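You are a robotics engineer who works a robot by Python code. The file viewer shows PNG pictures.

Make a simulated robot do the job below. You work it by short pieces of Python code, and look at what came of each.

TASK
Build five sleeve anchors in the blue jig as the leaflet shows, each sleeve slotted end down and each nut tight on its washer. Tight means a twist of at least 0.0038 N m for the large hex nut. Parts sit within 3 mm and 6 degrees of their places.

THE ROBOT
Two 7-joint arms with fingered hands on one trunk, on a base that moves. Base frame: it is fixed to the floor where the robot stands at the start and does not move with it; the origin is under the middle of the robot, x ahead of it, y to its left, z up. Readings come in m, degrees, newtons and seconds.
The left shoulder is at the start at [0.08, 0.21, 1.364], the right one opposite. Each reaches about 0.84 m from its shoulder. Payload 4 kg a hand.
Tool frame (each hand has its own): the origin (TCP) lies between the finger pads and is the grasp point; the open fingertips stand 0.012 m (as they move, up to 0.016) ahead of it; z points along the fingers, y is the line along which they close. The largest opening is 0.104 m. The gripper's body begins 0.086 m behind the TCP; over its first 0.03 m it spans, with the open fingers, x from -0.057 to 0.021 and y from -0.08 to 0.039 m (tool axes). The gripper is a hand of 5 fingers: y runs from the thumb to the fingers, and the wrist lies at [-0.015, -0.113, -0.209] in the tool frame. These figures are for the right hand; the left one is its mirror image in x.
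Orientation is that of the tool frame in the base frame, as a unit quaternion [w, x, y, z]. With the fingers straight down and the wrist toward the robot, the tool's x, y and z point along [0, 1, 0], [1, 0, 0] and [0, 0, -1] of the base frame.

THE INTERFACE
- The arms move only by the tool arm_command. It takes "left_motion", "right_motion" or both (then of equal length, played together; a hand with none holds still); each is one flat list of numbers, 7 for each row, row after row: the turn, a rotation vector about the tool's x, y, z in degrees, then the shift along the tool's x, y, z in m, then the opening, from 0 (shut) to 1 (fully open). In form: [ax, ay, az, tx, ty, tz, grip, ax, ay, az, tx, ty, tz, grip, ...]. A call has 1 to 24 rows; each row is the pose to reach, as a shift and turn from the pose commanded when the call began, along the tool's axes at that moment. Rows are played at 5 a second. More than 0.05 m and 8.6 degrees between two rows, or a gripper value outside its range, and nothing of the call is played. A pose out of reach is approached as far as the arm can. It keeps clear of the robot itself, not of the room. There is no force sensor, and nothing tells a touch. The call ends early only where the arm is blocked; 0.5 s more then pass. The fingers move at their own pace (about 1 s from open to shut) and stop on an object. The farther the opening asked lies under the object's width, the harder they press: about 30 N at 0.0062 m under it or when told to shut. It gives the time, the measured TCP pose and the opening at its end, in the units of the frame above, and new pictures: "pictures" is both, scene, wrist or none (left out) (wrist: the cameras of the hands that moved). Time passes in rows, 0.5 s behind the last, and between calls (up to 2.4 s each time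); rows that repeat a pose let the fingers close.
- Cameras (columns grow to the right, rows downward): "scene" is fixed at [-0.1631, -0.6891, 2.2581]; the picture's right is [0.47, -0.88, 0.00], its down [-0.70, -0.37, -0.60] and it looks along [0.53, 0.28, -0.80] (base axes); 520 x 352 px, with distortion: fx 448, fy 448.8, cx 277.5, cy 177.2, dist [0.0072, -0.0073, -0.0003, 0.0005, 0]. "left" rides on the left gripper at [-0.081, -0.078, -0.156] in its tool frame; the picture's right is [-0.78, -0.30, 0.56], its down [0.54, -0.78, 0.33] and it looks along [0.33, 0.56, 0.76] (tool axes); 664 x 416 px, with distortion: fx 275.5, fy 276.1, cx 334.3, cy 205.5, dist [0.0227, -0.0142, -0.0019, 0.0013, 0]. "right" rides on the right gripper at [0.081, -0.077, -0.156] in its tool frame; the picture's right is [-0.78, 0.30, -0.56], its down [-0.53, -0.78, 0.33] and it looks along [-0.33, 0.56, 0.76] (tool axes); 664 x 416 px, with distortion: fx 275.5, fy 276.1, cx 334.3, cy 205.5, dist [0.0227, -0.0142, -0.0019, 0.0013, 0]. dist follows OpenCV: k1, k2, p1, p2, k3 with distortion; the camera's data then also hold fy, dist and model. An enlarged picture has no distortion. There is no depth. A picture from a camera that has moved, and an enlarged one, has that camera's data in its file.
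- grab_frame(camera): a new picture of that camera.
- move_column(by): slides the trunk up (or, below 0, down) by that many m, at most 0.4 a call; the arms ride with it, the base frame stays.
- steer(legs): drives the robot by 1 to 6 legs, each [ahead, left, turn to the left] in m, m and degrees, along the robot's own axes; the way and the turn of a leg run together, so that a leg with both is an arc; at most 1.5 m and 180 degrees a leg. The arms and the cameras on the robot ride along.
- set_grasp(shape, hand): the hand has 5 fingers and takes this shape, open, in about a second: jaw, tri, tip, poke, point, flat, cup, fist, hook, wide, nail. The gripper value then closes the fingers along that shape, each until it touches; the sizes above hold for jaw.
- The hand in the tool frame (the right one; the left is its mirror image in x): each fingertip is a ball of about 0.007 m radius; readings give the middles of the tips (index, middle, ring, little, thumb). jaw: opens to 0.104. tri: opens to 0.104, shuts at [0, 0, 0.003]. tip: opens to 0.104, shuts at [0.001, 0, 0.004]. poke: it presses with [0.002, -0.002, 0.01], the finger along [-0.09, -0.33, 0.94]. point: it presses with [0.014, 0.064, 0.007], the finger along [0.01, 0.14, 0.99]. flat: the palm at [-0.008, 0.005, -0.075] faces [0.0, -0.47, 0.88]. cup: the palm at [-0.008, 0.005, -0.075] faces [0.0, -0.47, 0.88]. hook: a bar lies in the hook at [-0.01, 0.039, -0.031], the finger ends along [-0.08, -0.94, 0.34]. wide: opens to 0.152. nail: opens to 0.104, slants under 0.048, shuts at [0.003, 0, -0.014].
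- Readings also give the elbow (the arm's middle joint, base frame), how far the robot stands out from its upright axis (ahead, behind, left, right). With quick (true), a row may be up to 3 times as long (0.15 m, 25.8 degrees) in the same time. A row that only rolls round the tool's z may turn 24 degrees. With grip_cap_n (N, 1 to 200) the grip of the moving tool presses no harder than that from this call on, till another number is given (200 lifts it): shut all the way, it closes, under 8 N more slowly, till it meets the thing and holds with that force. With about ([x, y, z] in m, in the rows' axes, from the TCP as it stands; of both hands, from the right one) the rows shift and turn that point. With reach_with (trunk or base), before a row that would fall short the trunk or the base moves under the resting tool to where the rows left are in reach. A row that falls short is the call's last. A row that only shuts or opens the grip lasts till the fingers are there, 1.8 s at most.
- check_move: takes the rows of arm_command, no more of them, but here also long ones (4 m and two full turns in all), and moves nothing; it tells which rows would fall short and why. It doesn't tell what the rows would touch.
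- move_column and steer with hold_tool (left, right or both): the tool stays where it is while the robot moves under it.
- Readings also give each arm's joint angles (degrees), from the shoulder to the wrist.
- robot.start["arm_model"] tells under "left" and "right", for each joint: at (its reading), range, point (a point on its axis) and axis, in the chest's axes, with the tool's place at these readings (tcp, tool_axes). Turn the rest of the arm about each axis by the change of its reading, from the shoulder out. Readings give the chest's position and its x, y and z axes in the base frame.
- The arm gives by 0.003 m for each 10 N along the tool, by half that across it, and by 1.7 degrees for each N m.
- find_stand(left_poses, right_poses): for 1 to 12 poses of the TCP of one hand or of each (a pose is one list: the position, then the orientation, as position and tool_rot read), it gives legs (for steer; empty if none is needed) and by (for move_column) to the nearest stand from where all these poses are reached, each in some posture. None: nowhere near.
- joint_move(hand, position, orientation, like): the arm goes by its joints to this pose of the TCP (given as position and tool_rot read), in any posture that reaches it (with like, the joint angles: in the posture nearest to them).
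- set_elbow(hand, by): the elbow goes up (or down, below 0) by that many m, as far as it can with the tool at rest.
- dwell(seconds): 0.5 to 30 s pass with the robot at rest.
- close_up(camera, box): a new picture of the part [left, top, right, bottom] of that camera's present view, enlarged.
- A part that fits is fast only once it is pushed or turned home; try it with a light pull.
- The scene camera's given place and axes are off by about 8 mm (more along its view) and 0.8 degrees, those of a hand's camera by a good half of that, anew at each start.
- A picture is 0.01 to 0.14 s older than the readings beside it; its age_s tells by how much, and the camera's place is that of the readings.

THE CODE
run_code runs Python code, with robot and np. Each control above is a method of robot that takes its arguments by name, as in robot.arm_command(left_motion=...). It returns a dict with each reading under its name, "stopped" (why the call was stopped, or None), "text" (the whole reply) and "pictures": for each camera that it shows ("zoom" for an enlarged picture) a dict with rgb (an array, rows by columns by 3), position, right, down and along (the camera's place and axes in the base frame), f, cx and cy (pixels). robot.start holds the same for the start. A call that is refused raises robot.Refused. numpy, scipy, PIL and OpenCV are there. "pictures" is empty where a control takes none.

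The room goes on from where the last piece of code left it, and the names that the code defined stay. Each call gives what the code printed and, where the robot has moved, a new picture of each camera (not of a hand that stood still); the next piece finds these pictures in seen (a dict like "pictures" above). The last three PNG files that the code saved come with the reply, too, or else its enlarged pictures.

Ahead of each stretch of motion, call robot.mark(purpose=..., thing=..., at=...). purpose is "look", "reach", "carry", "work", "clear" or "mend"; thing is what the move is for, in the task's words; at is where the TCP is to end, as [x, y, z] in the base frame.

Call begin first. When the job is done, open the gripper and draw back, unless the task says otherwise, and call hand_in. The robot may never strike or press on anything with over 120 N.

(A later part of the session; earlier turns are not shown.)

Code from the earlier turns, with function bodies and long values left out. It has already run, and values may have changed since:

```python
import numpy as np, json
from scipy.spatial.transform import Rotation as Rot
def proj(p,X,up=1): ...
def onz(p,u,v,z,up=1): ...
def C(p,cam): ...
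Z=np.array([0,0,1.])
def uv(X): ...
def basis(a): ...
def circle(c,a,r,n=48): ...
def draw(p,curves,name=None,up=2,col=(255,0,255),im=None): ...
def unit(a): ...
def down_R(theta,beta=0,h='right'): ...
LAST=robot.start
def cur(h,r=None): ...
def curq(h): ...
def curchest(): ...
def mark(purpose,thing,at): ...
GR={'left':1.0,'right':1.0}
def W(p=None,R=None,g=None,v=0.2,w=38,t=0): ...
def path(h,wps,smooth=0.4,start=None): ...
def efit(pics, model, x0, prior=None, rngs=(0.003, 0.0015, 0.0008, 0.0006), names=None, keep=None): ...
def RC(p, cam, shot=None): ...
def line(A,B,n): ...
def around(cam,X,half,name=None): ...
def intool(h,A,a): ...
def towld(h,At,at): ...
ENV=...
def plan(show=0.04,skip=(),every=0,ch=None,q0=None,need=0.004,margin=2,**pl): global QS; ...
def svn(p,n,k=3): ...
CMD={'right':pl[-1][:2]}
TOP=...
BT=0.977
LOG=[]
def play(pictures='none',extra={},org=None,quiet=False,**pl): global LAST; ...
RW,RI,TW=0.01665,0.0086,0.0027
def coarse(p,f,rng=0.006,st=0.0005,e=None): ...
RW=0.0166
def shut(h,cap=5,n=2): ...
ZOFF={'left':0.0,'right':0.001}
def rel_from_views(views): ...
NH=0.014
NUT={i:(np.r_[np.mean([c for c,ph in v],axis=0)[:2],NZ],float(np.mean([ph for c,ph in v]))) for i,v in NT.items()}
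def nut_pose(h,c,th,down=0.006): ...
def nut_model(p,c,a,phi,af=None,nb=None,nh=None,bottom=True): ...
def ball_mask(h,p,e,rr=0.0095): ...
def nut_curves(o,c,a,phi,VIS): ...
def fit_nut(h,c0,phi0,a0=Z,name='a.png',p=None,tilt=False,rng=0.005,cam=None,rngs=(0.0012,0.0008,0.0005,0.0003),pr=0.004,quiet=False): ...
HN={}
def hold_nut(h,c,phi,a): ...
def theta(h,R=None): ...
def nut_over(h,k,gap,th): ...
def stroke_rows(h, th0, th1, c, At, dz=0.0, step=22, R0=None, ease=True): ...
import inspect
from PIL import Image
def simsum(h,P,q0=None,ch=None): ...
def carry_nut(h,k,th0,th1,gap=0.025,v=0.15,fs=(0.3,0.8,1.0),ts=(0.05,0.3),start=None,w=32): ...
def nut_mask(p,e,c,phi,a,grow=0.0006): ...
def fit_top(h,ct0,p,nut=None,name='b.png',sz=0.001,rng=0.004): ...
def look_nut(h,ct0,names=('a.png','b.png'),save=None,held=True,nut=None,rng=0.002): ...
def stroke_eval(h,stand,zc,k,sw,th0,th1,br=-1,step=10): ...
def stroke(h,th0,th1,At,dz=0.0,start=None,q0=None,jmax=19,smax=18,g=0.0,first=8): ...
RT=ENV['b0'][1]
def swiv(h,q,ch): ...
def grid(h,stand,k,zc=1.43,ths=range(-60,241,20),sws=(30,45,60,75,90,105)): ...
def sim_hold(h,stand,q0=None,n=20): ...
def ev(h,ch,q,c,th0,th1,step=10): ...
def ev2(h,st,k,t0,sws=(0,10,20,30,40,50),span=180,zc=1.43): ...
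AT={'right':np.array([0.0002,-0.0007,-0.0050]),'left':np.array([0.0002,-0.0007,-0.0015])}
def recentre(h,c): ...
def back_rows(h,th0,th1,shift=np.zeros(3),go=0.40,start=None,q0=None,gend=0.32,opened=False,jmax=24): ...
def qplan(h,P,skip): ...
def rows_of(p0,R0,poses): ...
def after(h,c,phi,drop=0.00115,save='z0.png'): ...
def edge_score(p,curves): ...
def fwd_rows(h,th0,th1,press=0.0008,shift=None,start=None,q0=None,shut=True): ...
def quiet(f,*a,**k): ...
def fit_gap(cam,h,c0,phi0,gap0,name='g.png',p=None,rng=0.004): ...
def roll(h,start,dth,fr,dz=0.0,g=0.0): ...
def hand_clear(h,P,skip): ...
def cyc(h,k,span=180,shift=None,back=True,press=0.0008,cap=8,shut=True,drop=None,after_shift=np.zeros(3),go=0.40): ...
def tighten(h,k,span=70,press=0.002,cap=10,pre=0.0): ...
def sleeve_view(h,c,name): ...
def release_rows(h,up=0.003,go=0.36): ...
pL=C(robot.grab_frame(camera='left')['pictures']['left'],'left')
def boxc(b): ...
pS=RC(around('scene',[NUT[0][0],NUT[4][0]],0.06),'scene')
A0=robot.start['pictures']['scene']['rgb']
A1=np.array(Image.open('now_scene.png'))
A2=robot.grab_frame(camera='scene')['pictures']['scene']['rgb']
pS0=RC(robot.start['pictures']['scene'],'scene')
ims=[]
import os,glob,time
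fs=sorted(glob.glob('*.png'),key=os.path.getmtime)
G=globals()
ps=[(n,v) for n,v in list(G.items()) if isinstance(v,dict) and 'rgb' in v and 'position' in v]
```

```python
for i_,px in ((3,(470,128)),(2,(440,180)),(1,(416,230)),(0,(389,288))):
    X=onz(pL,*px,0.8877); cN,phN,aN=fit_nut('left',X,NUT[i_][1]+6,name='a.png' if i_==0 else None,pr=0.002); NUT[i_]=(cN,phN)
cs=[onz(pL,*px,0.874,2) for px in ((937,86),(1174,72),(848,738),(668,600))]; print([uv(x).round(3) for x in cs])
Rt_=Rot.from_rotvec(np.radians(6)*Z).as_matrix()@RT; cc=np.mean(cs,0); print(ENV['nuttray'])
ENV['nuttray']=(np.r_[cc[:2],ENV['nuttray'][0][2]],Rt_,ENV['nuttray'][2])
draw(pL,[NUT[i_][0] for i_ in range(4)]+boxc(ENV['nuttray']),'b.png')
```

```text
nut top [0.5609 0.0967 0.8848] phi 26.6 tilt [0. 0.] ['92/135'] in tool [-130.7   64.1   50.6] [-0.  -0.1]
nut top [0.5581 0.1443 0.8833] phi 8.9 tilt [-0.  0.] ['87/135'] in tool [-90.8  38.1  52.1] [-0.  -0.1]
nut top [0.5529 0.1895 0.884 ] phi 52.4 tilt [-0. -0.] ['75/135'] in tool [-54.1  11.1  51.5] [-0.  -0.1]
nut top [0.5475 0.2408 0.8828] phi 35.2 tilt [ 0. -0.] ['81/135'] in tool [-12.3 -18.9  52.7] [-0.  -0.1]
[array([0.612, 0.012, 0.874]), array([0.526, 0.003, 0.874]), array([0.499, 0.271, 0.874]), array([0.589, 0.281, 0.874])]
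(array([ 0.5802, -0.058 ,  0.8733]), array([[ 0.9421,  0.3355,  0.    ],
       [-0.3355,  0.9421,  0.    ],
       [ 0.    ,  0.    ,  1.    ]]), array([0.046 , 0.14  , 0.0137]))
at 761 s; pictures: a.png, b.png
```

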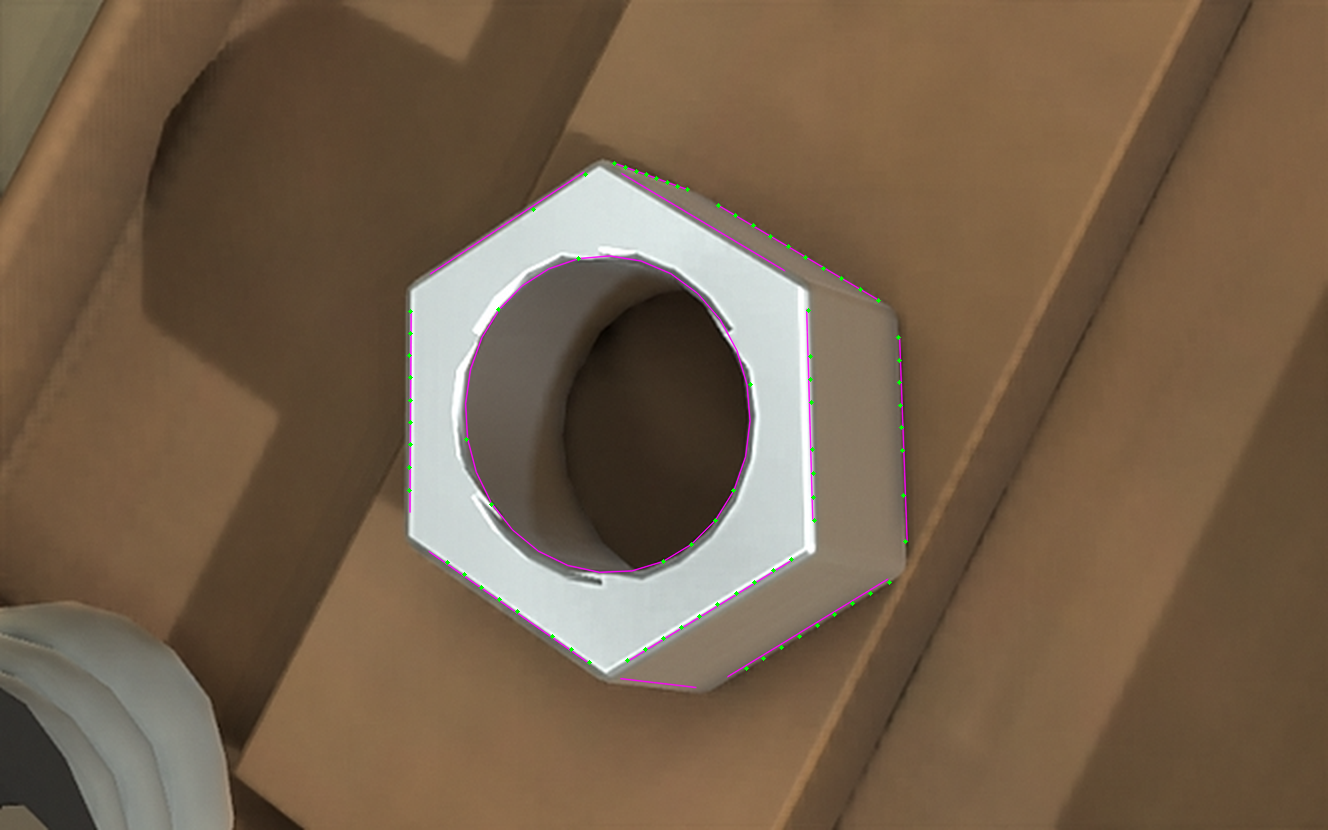

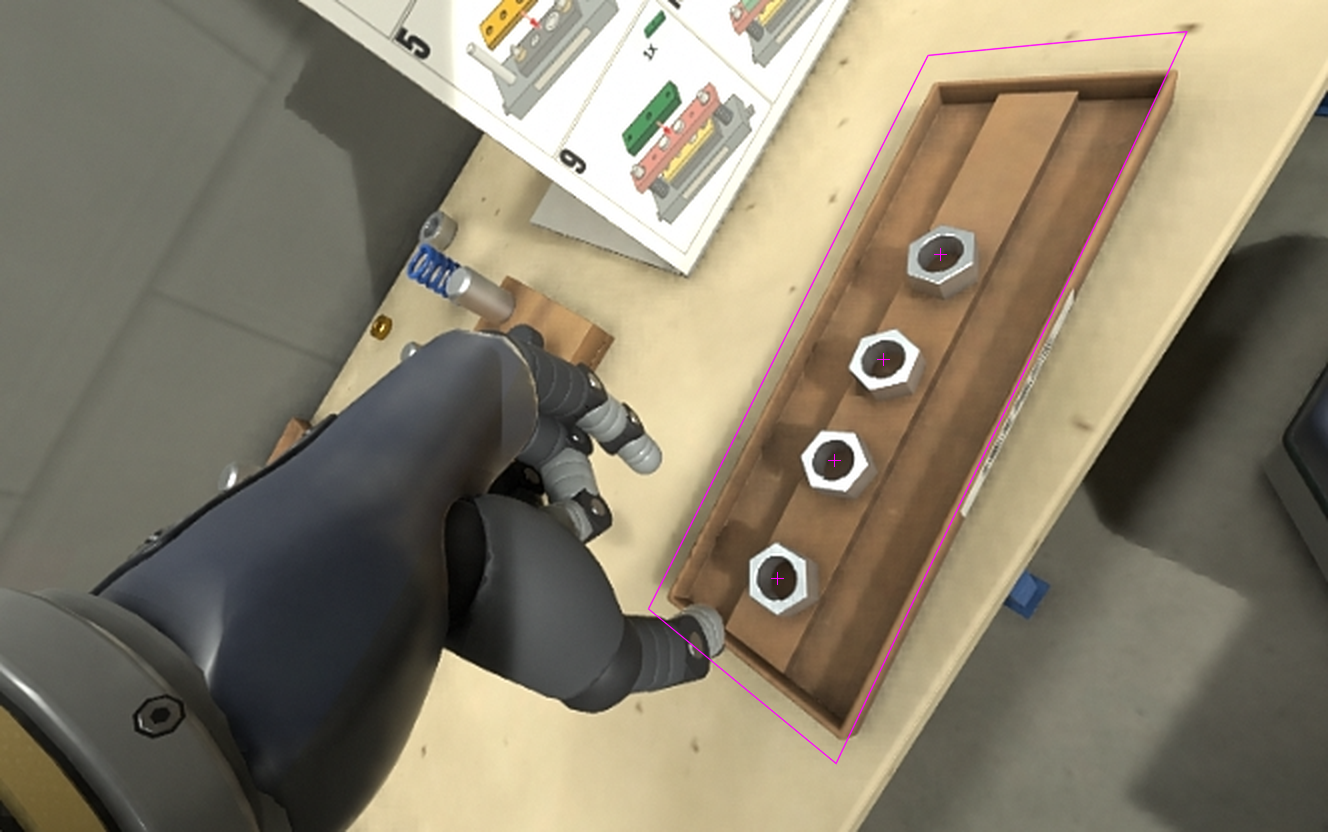

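```python
h='left'; AT['left']=np.array([0.0002,-0.0003,-0.0005])
cN,phN=NUT[0]; o=np.array(pL['position']); cN=o+(cN-o)*(0.8838-o[2])/(cN[2]-o[2]); thN=phN-60
def down_to_nut(h,cN,thN,g=0.37,up=0.02):
    p,R=CMD[h]; pc,Rc=cur(h); Re=down_R(thN); pe=p+(cN-Re@AT[h]-pc)
    return path(h,[W(pe+up*Z,Re,g=g+0.03,v=0.1),W(pe,g=g,v=0.04),W(t=0.1)],start=(p,R,GR[h]))
P=down_to_nut(h,cN,thN)
if plan(left=P,skip=('nuttray',)):
    mark('reach','hex nut',P[-1][0]); r=play(left=P,org=CMD)
    pz=RC(around(h,[cN,cN-NH*Z],0.028),h); svn(pz,'z0.png',2); cN,phN,aN=fit_nut(h,cN,phN,p=pz,name='a.png',rng=0.003)
    pS=RC(around('scene',[cN],0.04),'scene'); svn(pS,'z1.png',2)
```

```text
left 7 rows; end q [  91.   50. -101.   51.  106.  -44.  -82.] miss 0.0 limit margin 14.0 (j1 row 3) max step 2.0
clearance: [('left hand table', 12, 6)]
7 rows: every row is in reach
left at [0.548  0.2399 0.8824] off mm [ 1.8 -0.4 -0.7] raw off [1.7 0.7 0.1] deg 0.32 w 0.0395 q [91.6, 50.4, -101.3, 51.3, 106.0, -43.6, -82.1] elbow [0.211 0.192 1.238]
nut top [0.5479 0.2403 0.8836] phi 34.8 tilt [-0.  0.] ['95/135'] in tool [ 0.3 -0.2 -1.2] [ 0.2 -0. ]
at 763 s; pictures: scene, left, z0.png, a.png, z1.png
```

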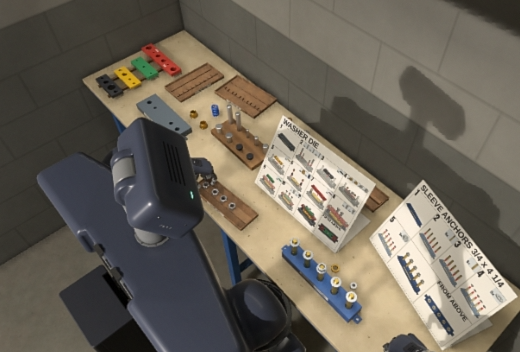

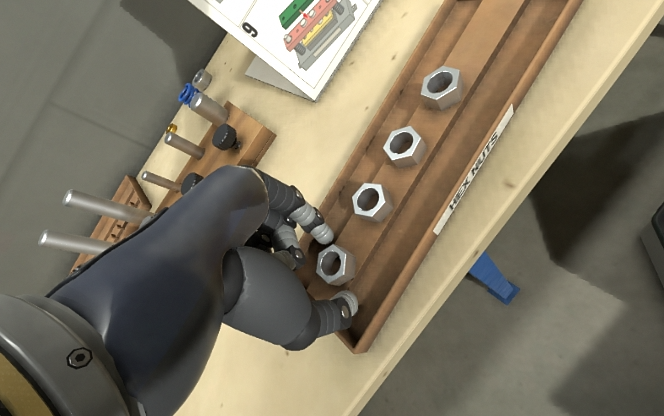

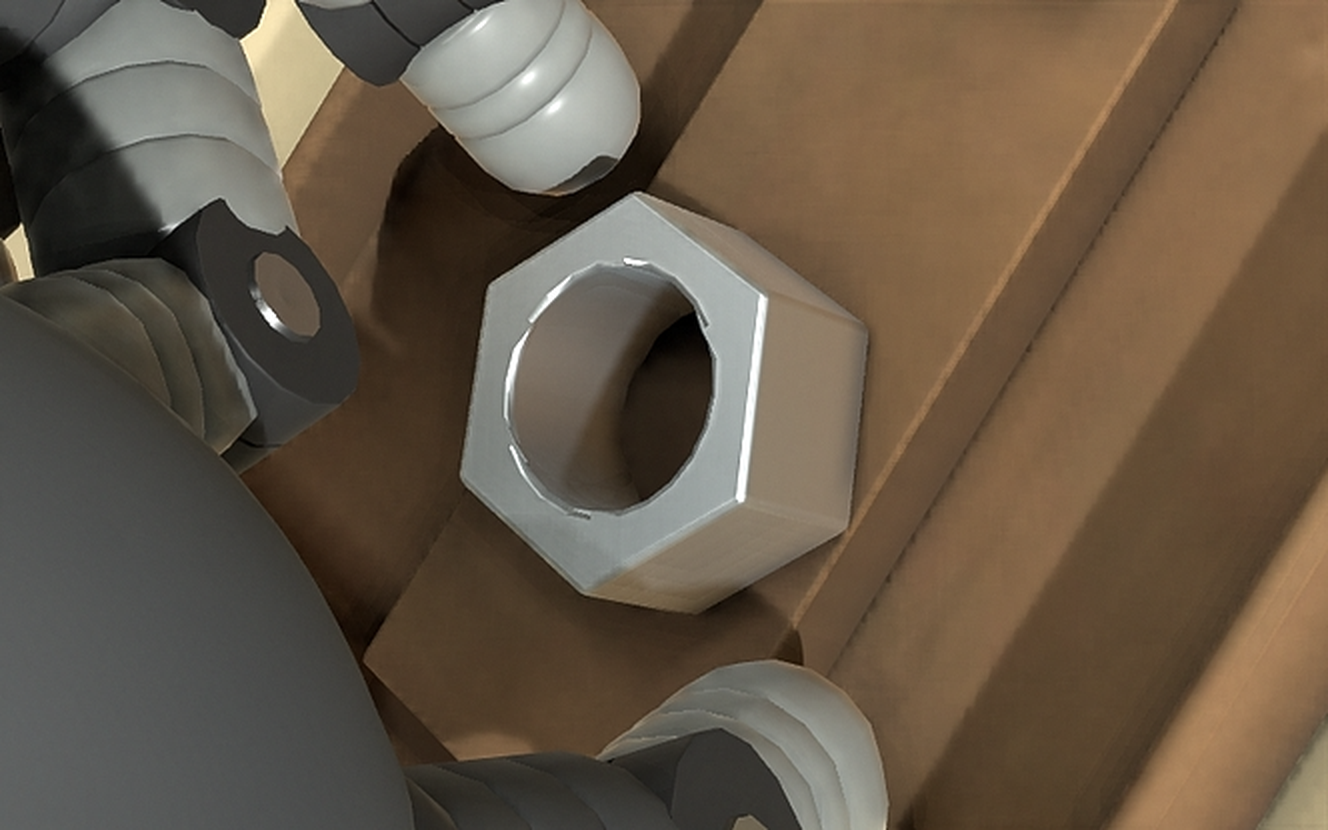

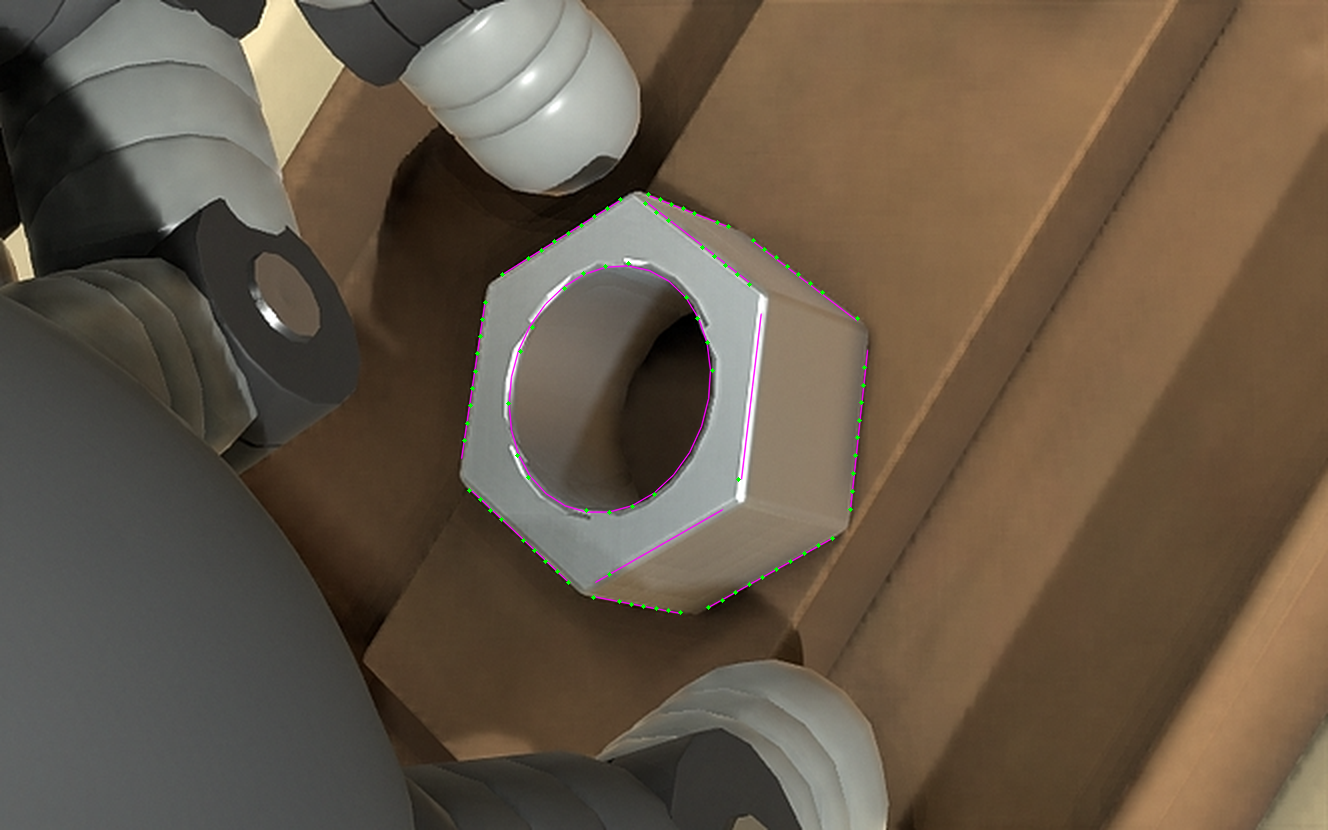

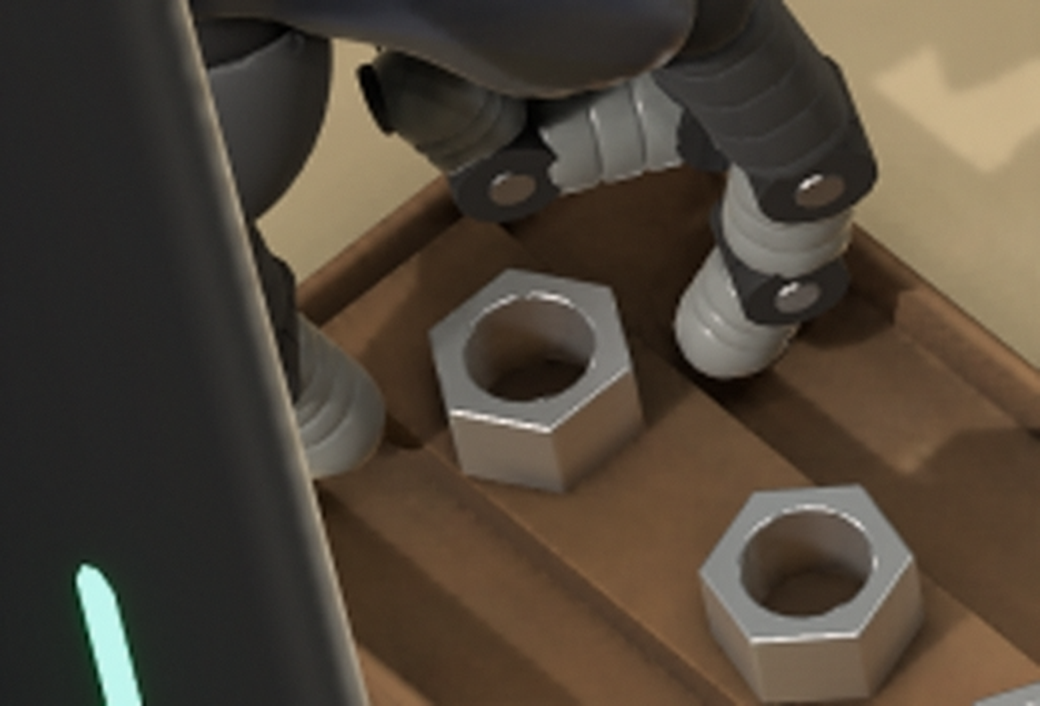

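```python
def lift_nut(h,cN,phN,up=0.022):
    r=shut(h,6); At,_=intool(h,cN,Z); p,R=CMD[h]; mark('carry','hex nut',p+up*Z)
    r=play(**{h:path(h,[W(p+0.004*Z,v=0.02),W(p+up*Z,v=0.05)],start=(p,R,0.0))},org=CMD)
    c0,_=towld(h,At,-Z); pz=RC(around(h,[c0,c0-NH*Z],0.026),h)
    c,phi,a=fit_nut(h,c0,phN,p=pz,name='a.png',tilt=True,rng=0.003); hold_nut(h,c,phi,a); HN[h]=(*HN[h][:2],(HN[h][2]+30)%60-30); print(HN[h],LAST[h+'_fingertips'])
lift_nut(h,cN,phN)
c1,ph1,_=fit_nut('left',*NUT[1],name='b.png',pr=0.002)
```

```text
left at [0.5479 0.24   0.8824] off mm [ 1.7 -0.3 -0.7] raw off [1.6 0.8 0.1] deg 0.32 w 0.0204 q [91.7, 50.4, -101.4, 51.4, 106.0, -43.5, -82.1] elbow [0.21  0.191 1.242]
left at [0.5478 0.2412 0.9054] off mm [1.6 0.9 0.3] raw off [0.7 0.2 0.1] deg 0.34 w 0.0219 q [93.7, 53.2, -103.6, 56.1, 105.6, -43.5, -78.1] elbow [0.201 0.201 1.254]
nut top [0.5474 0.2419 0.9071] phi 35.5 tilt [-0.1  0.7] ['87/135'] in tool [ 0.4 -0.7 -1.8] [ 0.9 -0.4]
(array([ 0.0004, -0.0007, -0.0018]), array([ 0.016 , -0.0076, -0.9998]), np.float64(0.41004953787602005)) [[-0.0004, 0.0183, 0.0047], [0.0077, -0.0027, -0.0544], [0.0246, -0.0062, -0.0609], [0.0366, -0.0065, -0.0666], [0.0003, -0.0179, 0.0025]]
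nut top [0.5528 0.1905 0.884 ] phi 53.1 tilt [ 0. -0.] ['78/135'] in tool [-44.1  25.9  21.2] [0.3 0. ]
at 766 s; pictures: scene, left, a.png, b.png
```

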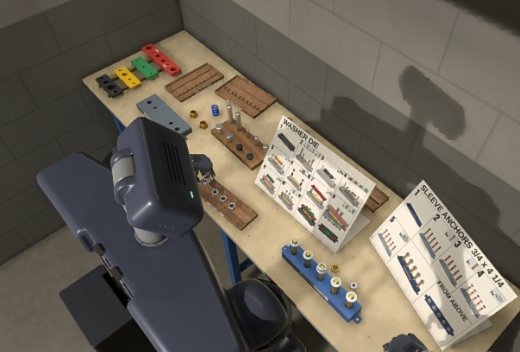

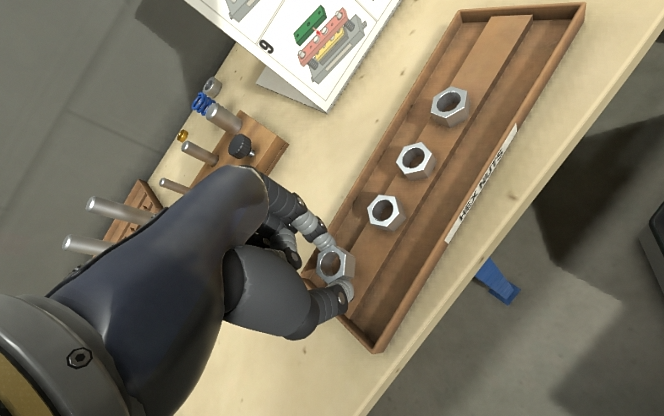

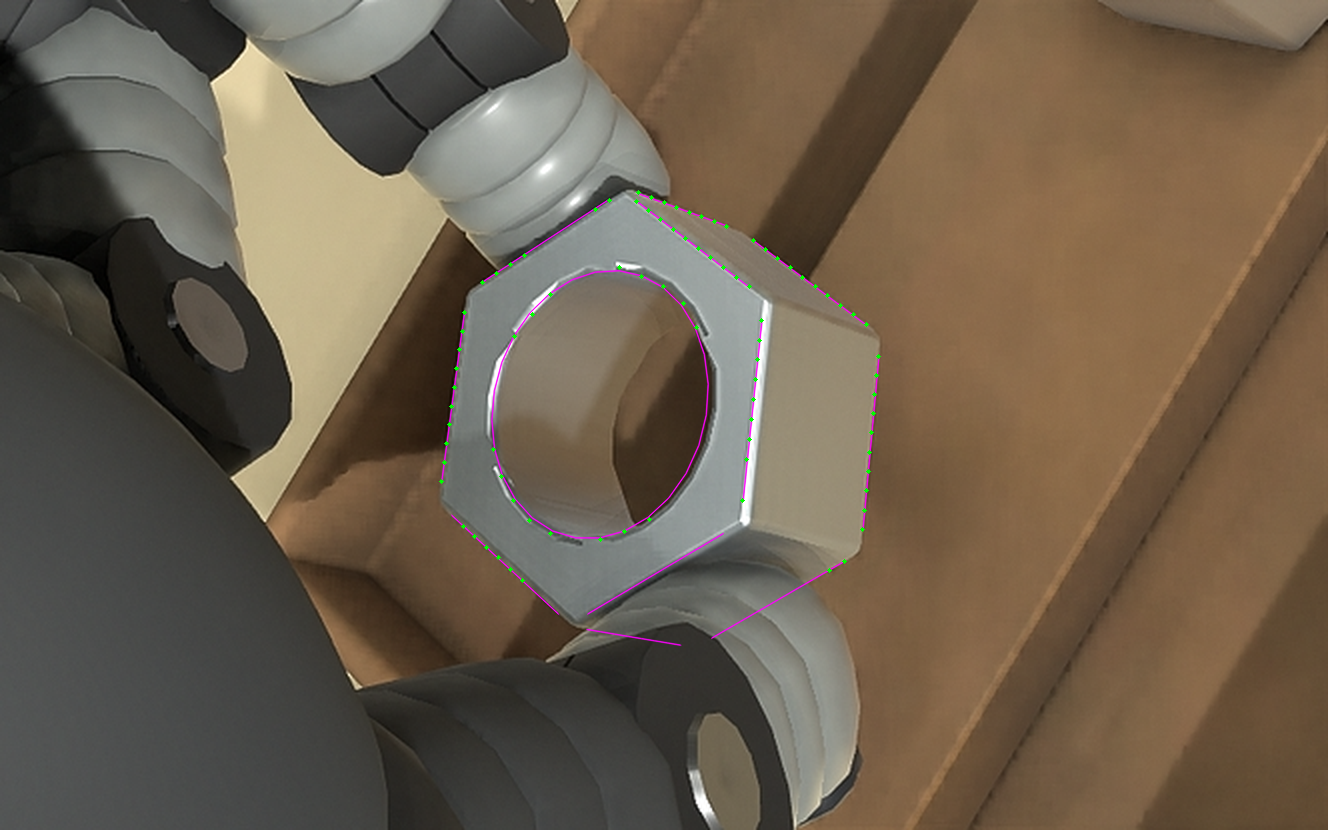

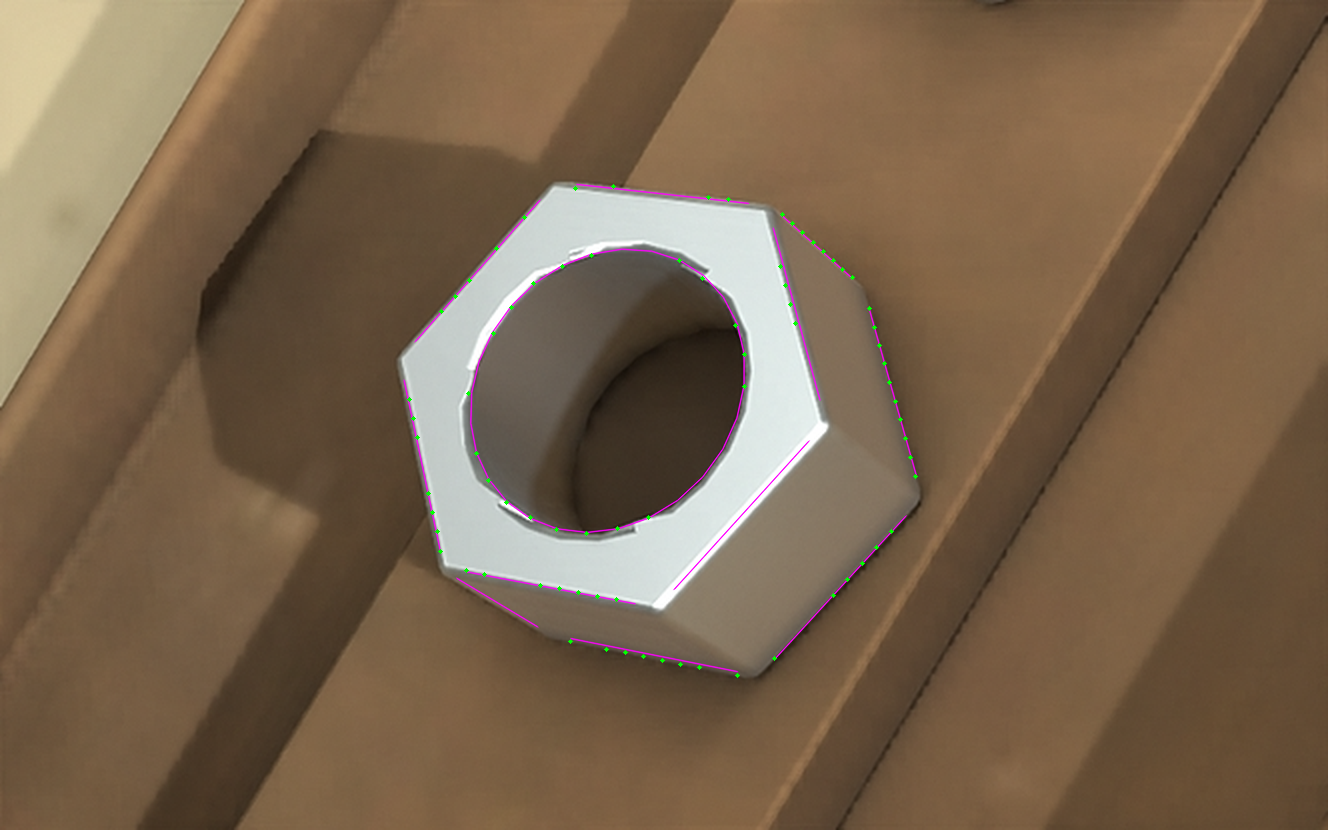

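```python
def carry2(h,k,thm,th1,gap=0.025,v=0.17,start=None,w=32,fm=0.5):
    p,R=start or CMD[h]; th0=theta(h,R); pe,Re=nut_over(h,k,gap,th1)
    top=pe+0.012*Z; a=np.r_[(p+0.1*(top-p))[:2],top[2]-0.035]; b=np.r_[(p+fm*(top-p))[:2],top[2]+0.005]
    return path(h,[W(a,down_R(th0+0.3*(thm-th0)),v=0.12,w=w),W(b,down_R(thm),v=v,w=w),W(top,Re,v=v,w=w),W(pe,Re,v=0.04)],start=(p,R,0.0),smooth=0.5)
for thm in (-70,-45,-25,-5,10,30):
    print(thm,end=' '); Q=simsum(h,carry2(h,1,thm,10)); print('    sw',swiv(h,Q[-1],curchest())); ev(h,curchest(),Q[-1],np.r_[TOP[1][:2],0.99],10,-170)
```

```text
-70 27 rows end [ 12.  30. -77.  91.  -6. -88.  75.] min|j6| 40.0 step 17.0 margin 12.0 j 1
    sw 28.0
    10 -> -170 margin 22.0 j 6 rate 1.85 j6 40.0 [ 12.  30. -77.  91.  -6. -88.  75.] [  -8.   66.  -92.   29.  107.  -93. -134.] sw 28.0 84.0
-45 23 rows end [ 11.  29. -75.  91.  -7. -88.  74.] min|j6| 37.0 step 16.0 margin 10.0 j 1
    sw 26.0
    10 -> -170 margin 21.0 j 6 rate 1.75 j6 42.0 [ 11.  29. -75.  91.  -7. -88.  74.] [  -8.   65.  -90.   29.  105.  -94. -134.] sw 26.0 82.0
-25 22 rows end [ 11.  28. -73.  91.  -8. -88.  73.] min|j6| 33.0 step 18.0 margin 8.0 j 1
    sw 26.0
    10 -> -170 margin 21.0 j 6 rate 1.66 j6 44.0 [ 11.  28. -73.  91.  -8. -88.  73.] [  -8.   65.  -89.   29.  104.  -94. -134.] sw 26.0 80.0
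-5 22 rows end [ 10.  27. -72.  91.  -9. -88.  72.] min|j6| 30.0 step 20.0 margin 7.0 j 1
    sw 24.0
    10 -> -170 margin 20.0 j 6 rate 1.57 j6 47.0 [ 10.  27. -72.  91.  -9. -88.  72.] [  -8.   64.  -87.   29.  102.  -95. -134.] sw 24.0 78.0
10 22 rows end [  9.  26. -71.  91. -10. -88.  71.] min|j6| 29.0 step 20.0 margin 5.0 j 1
    sw 24.0
    10 -> -170 margin 20.0 j 6 rate 1.51 j6 48.0 [  9.  26. -71.  91. -10. -88.  71.] [  -9.   64.  -85.   29.  100.  -95. -134.] sw 24.0 76.0
30 22 rows end [  88.  -24. -115.   91.  -43.  -70.   36.] min|j6| 28.0 step 23.0 margin 2.0 j 1
    sw 42.0
    10 -> -170 margin 1.0 j 1 rate 7.99 j6 62.0 [  88.  -24. -115.   91.  -43.  -70.   36.] [  -9.   60.  -70.   29.   86.  -99. -134.] sw 42.0 62.0
at 766 s; pictures: none, as the robot has not moved
```

```python
def over_fit(h,k,zt=None):
    cN,aN=towld(h,*HN[h][:2]); ct0=np.r_[TOP[k][:2],zt or BT+ZOFF[h]]
    pz=RC(around(h,[cN,ct0-0.012*Z],0.022),h)
    c,phi,a=fit_nut(h,cN,theta(h)+HN[h][2],aN,name='a.png',p=pz,tilt=True,rng=0.003); hold_nut(h,c,phi,a); HN[h]=(*HN[h][:2],(HN[h][2]+30)%60-30)
    ct=fit_top(h,ct0,pz,(c,phi,a),sz=0.002,rng=0.006); print('tip - nut bottom',(uv(ct-(c-NH*a))*1000).round(1)); return c,phi,a,ct,pz
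P=carry2(h,1,-45,10)
if plan(left=P,skip=('b1','w1')):
    mark('carry','hex nut',P[-1][0]); r=play(left=P,org=CMD); print('sw',swiv(h,curq(h),curchest()))
    c,phi,a,ct,pz=over_fit(h,1)
    pr_=RC(around('right',[c,ct-0.02*Z],0.022),'right'); draw(pr_,[circle(ct,Z,0.0062)]+nut_model(pr_,c,a,phi),'c.png')
```

```text
left 23 rows; end q [ 11.  29. -75.  91.  -7. -88.  74.] miss 0.0 limit margin 10.0 (j1 row 4) max step 16.0
clearance: [('left hand nuttray', 13, 0), ('left hand table', 39, 0), ('left hand b0', 39, 17)]
23 rows: every row is in reach
left at [ 0.5981 -0.2612  1.0141] off mm [ 0.6  0.8 -0.1] raw off [-0.4  0.1 -1. ] deg 0.32 w 0.0223 q [11.9, 27.9, -74.9, 91.6, -8.6, -87.9, 73.1] elbow [0.365 0.008 1.16 ]
sw 26.0
nut top [ 0.5977 -0.2605  1.0156] phi 9.0 tilt [0.2 0.3] ['84/135'] in tool [ 0.9 -0.3 -1.5] [0.4 0.4]
tip [ 0.596  -0.26    0.9783] washer off [0.1 0.2 0. ] ['56/114'] sd [0.22 0.17 0.46 0.08 0.07]
tip - nut bottom [ -1.6   0.5 -23.3]
at 772 s; pictures: scene, left, a.png, b.png, c.png
```

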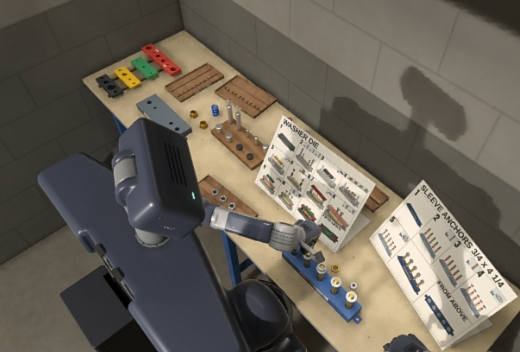

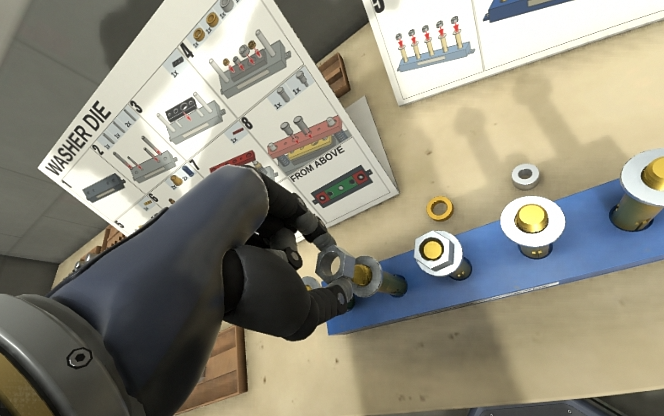

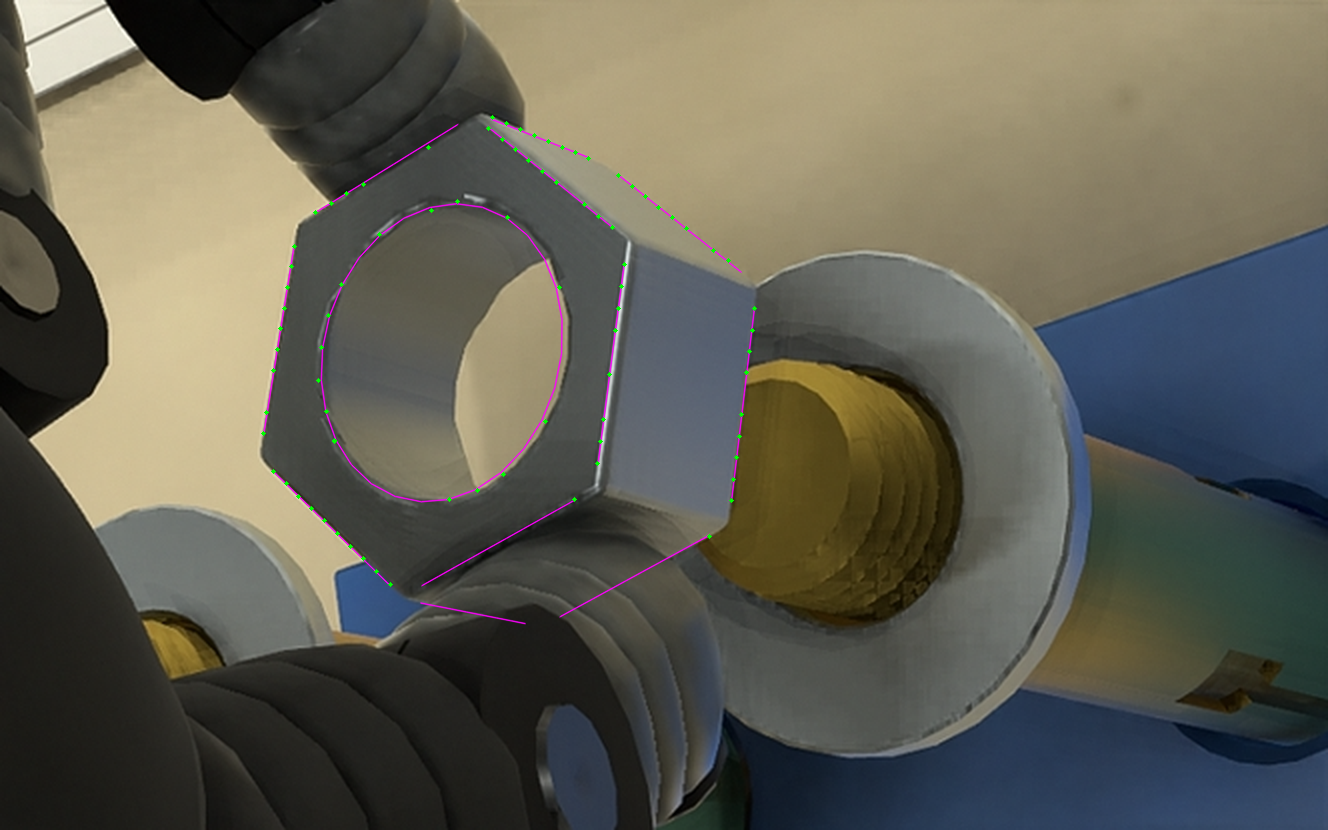

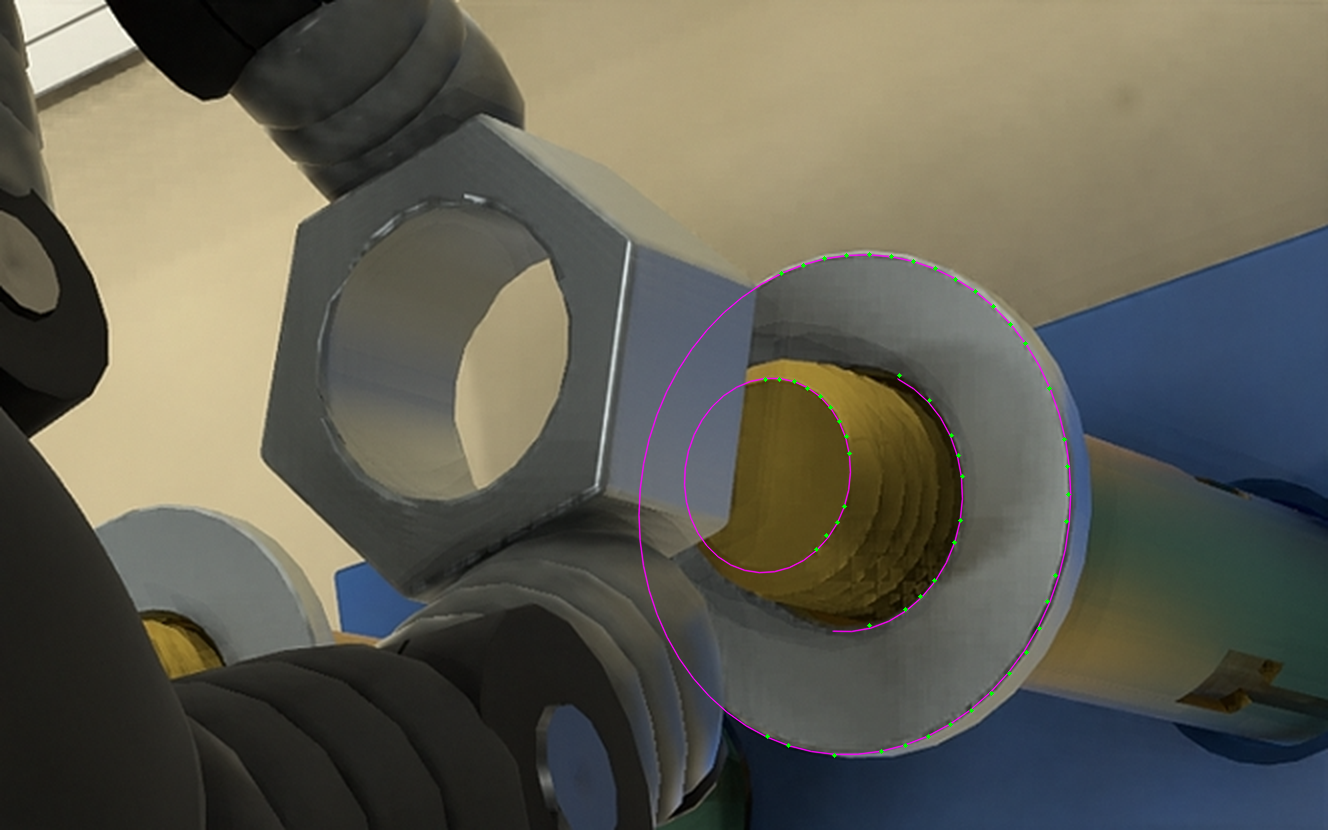

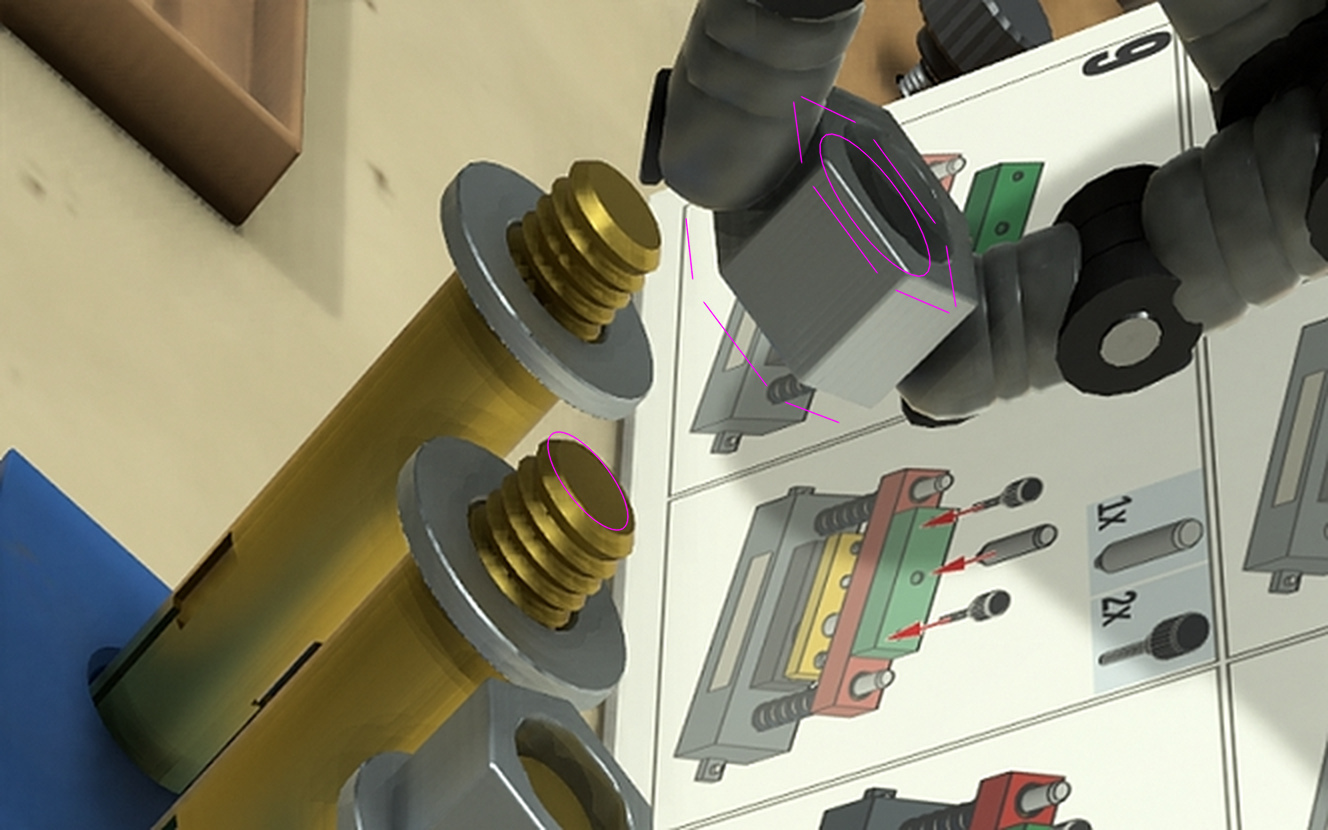

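```python
def fit_top_side(p,ct0,name=None,rng=0.005):
    o=np.array(p['position']); d=unit(np.r_[(o-ct0)[:2],0]); a0=np.arctan2(d[1],d[0]); e=np.cross(Z,d); ex,ey=basis(unit(ct0-o))
    def arcw(c,r,t0,t1,n):
        t=a0+np.radians(np.linspace(t0,t1,n)); return c+r*np.c_[np.cos(t),np.sin(t),0*t]
    def m(x,p,k):
        ct=ct0+x[0]*ex+x[1]*ey; cw=ct-(0.0113+x[3])*Z+x[2]*e
        return [arcw(cw,RW-0.0001,-125,125,44),arcw(cw-(TW-0.0002)*Z,RW,-85,85,28),arcw(ct,0.0062,-180,180,36)]
    d0=coarse(p,m(np.zeros(4),p,0),rng,0.0004,(ex,ey))
    x,info,sd=efit([p],m,np.r_[d0@ex,d0@ey,0,0],prior=lambda x:np.r_[x[2]/0.0005,x[3]/0.0003],rngs=(0.001,0.0007,0.0005,0.0003),names=[name]); print('side tip',info,(x*1000).round(1)); return ct0+x[0]*ex+x[1]*ey
def two_view(h,c,phi,a,ct,pz):
    cam='right' if h=='left' else 'left'; pr_=RC(around(cam,[c,ct-0.02*Z],0.022),cam)
    c2,ph2,a2=fit_nut(h,c,phi,a,name='a.png',p=pr_,cam=cam,rng=0.007,pr=0.002,quiet=True); ct2=fit_top_side(pr_,ct,'b.png',rng=0.007)
    x=rel_from_views([(pz,c,ct),(pr_,c2,ct2)]); d=x+NH*a; print('tip - nut bottom',(uv(d)*1000).round(1)); return d
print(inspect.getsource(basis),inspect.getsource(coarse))
d=two_view(h,c,phi,a,ct,pz)
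```

```text
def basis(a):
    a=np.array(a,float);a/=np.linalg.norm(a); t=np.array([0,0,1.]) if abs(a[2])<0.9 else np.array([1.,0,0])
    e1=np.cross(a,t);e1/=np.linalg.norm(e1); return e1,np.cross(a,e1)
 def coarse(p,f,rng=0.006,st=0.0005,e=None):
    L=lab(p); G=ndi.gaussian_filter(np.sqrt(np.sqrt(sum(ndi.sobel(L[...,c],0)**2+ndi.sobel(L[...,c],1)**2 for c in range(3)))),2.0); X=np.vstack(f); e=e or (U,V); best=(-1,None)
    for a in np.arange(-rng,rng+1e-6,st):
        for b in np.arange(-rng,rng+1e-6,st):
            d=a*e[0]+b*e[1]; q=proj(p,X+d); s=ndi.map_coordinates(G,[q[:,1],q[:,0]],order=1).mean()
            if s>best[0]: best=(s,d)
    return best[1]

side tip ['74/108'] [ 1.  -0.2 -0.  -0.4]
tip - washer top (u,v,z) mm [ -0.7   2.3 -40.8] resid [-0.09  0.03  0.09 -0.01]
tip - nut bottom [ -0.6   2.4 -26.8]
at 772 s; pictures: a.png, b.png
```

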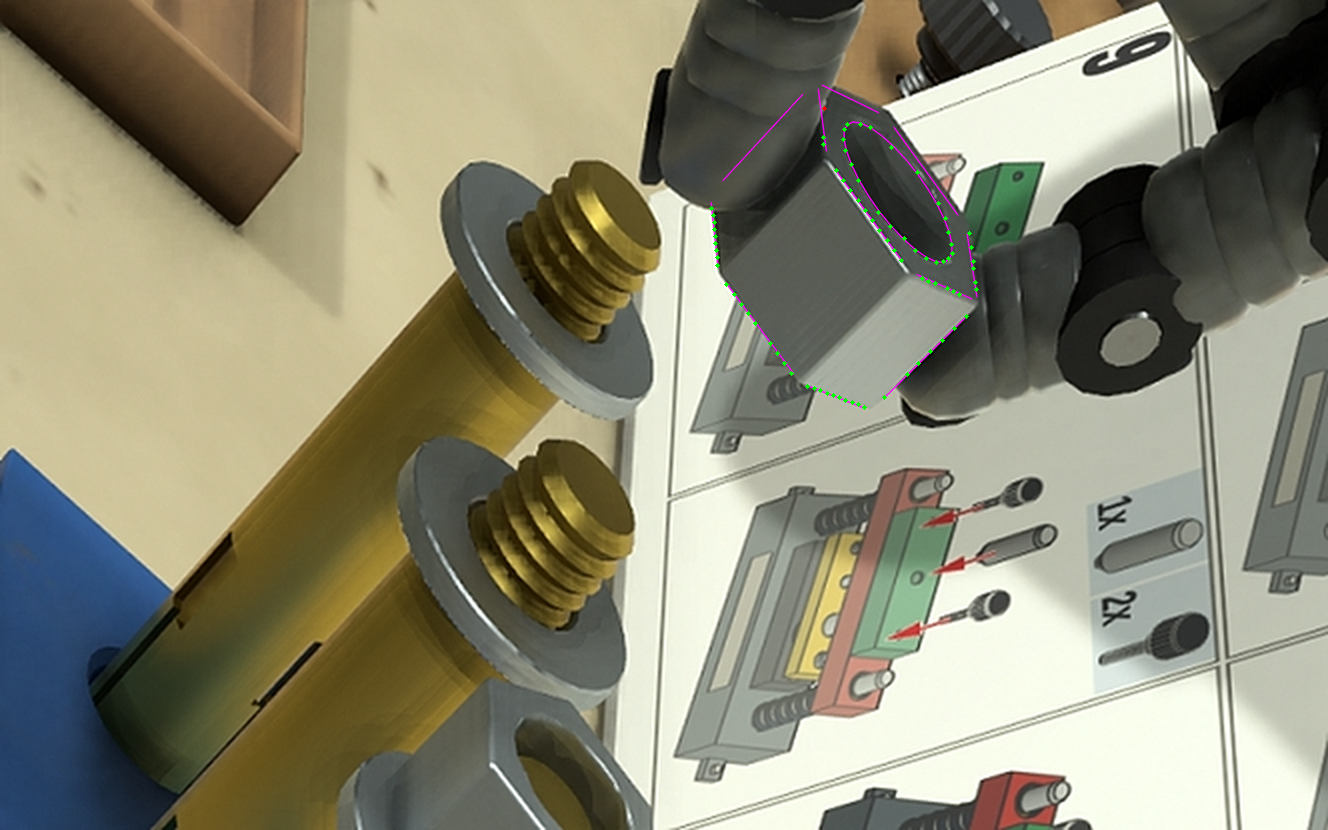

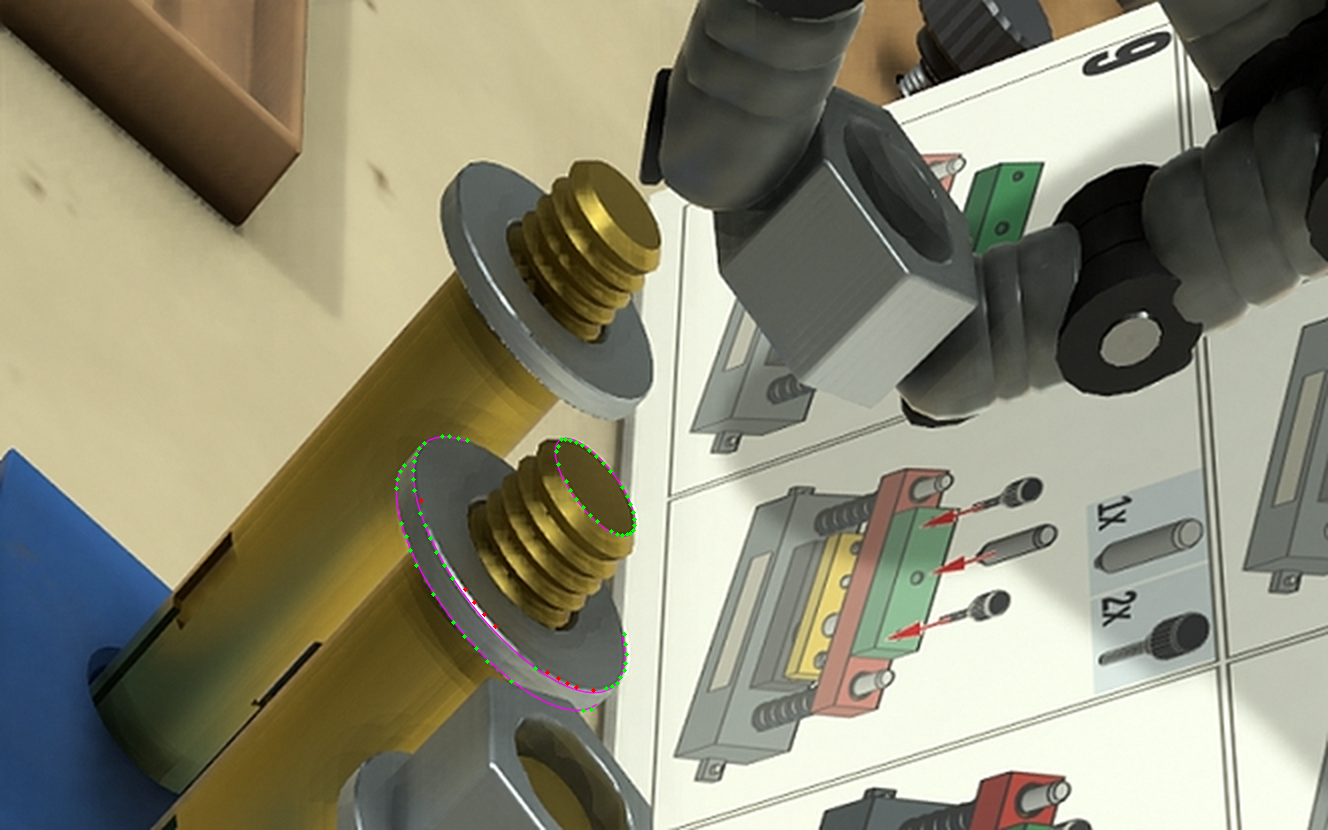

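```python
def set_on(h,k,d,press=0.0012):
    p,R=CMD[h]; pe=p+d-press*Z
    P=path(h,[W(pe+0.008*Z,v=0.05),W(pe,v=0.015),W(t=0.1)],start=(p,R,0.0))
    if not qplan(h,P,(f'b{k}',f'w{k}')): return
    mark('carry','hex nut',pe); play(**{h:P},org=CMD)
    cN,aN=towld(h,*HN[h][:2]); pz=RC(around(h,[cN,cN-0.03*Z],0.022),h); svn(pz,'z0.png',2)
    c,phi,a=fit_nut(h,cN,theta(h)+HN[h][2],aN,name=None,p=pz,tilt=True,rng=0.002); return c,phi,a
OTH={'left':'right','right':'left'}
c,phi,a=set_on(h,1,d)
gap=fit_gap('right',h,c,phi,0.0113,rng=0.006)
```

```text
left at [ 0.5982 -0.2592  0.9854] off mm [ 1.3  0.5 -0.9] raw off [-0.8 -0.5 -0.2] deg 0.31 w 0.0221 q [13.5, 25.3, -76.3, 88.1, -11.1, -83.1, 73.8] elbow [0.353 0.009 1.155]
nut top [ 0.5978 -0.2587  0.9876] phi 8.9 tilt [-0.9  0.4] ['86/135'] in tool [ 0.5 -0.3 -2.3] [ 0.6 -0.7]
gap 10.96 nut top [ 0.5992 -0.254   0.9899] phi 9.6 ['136/203']
at 774 s; pictures: scene, left, z0.png, g.png
```

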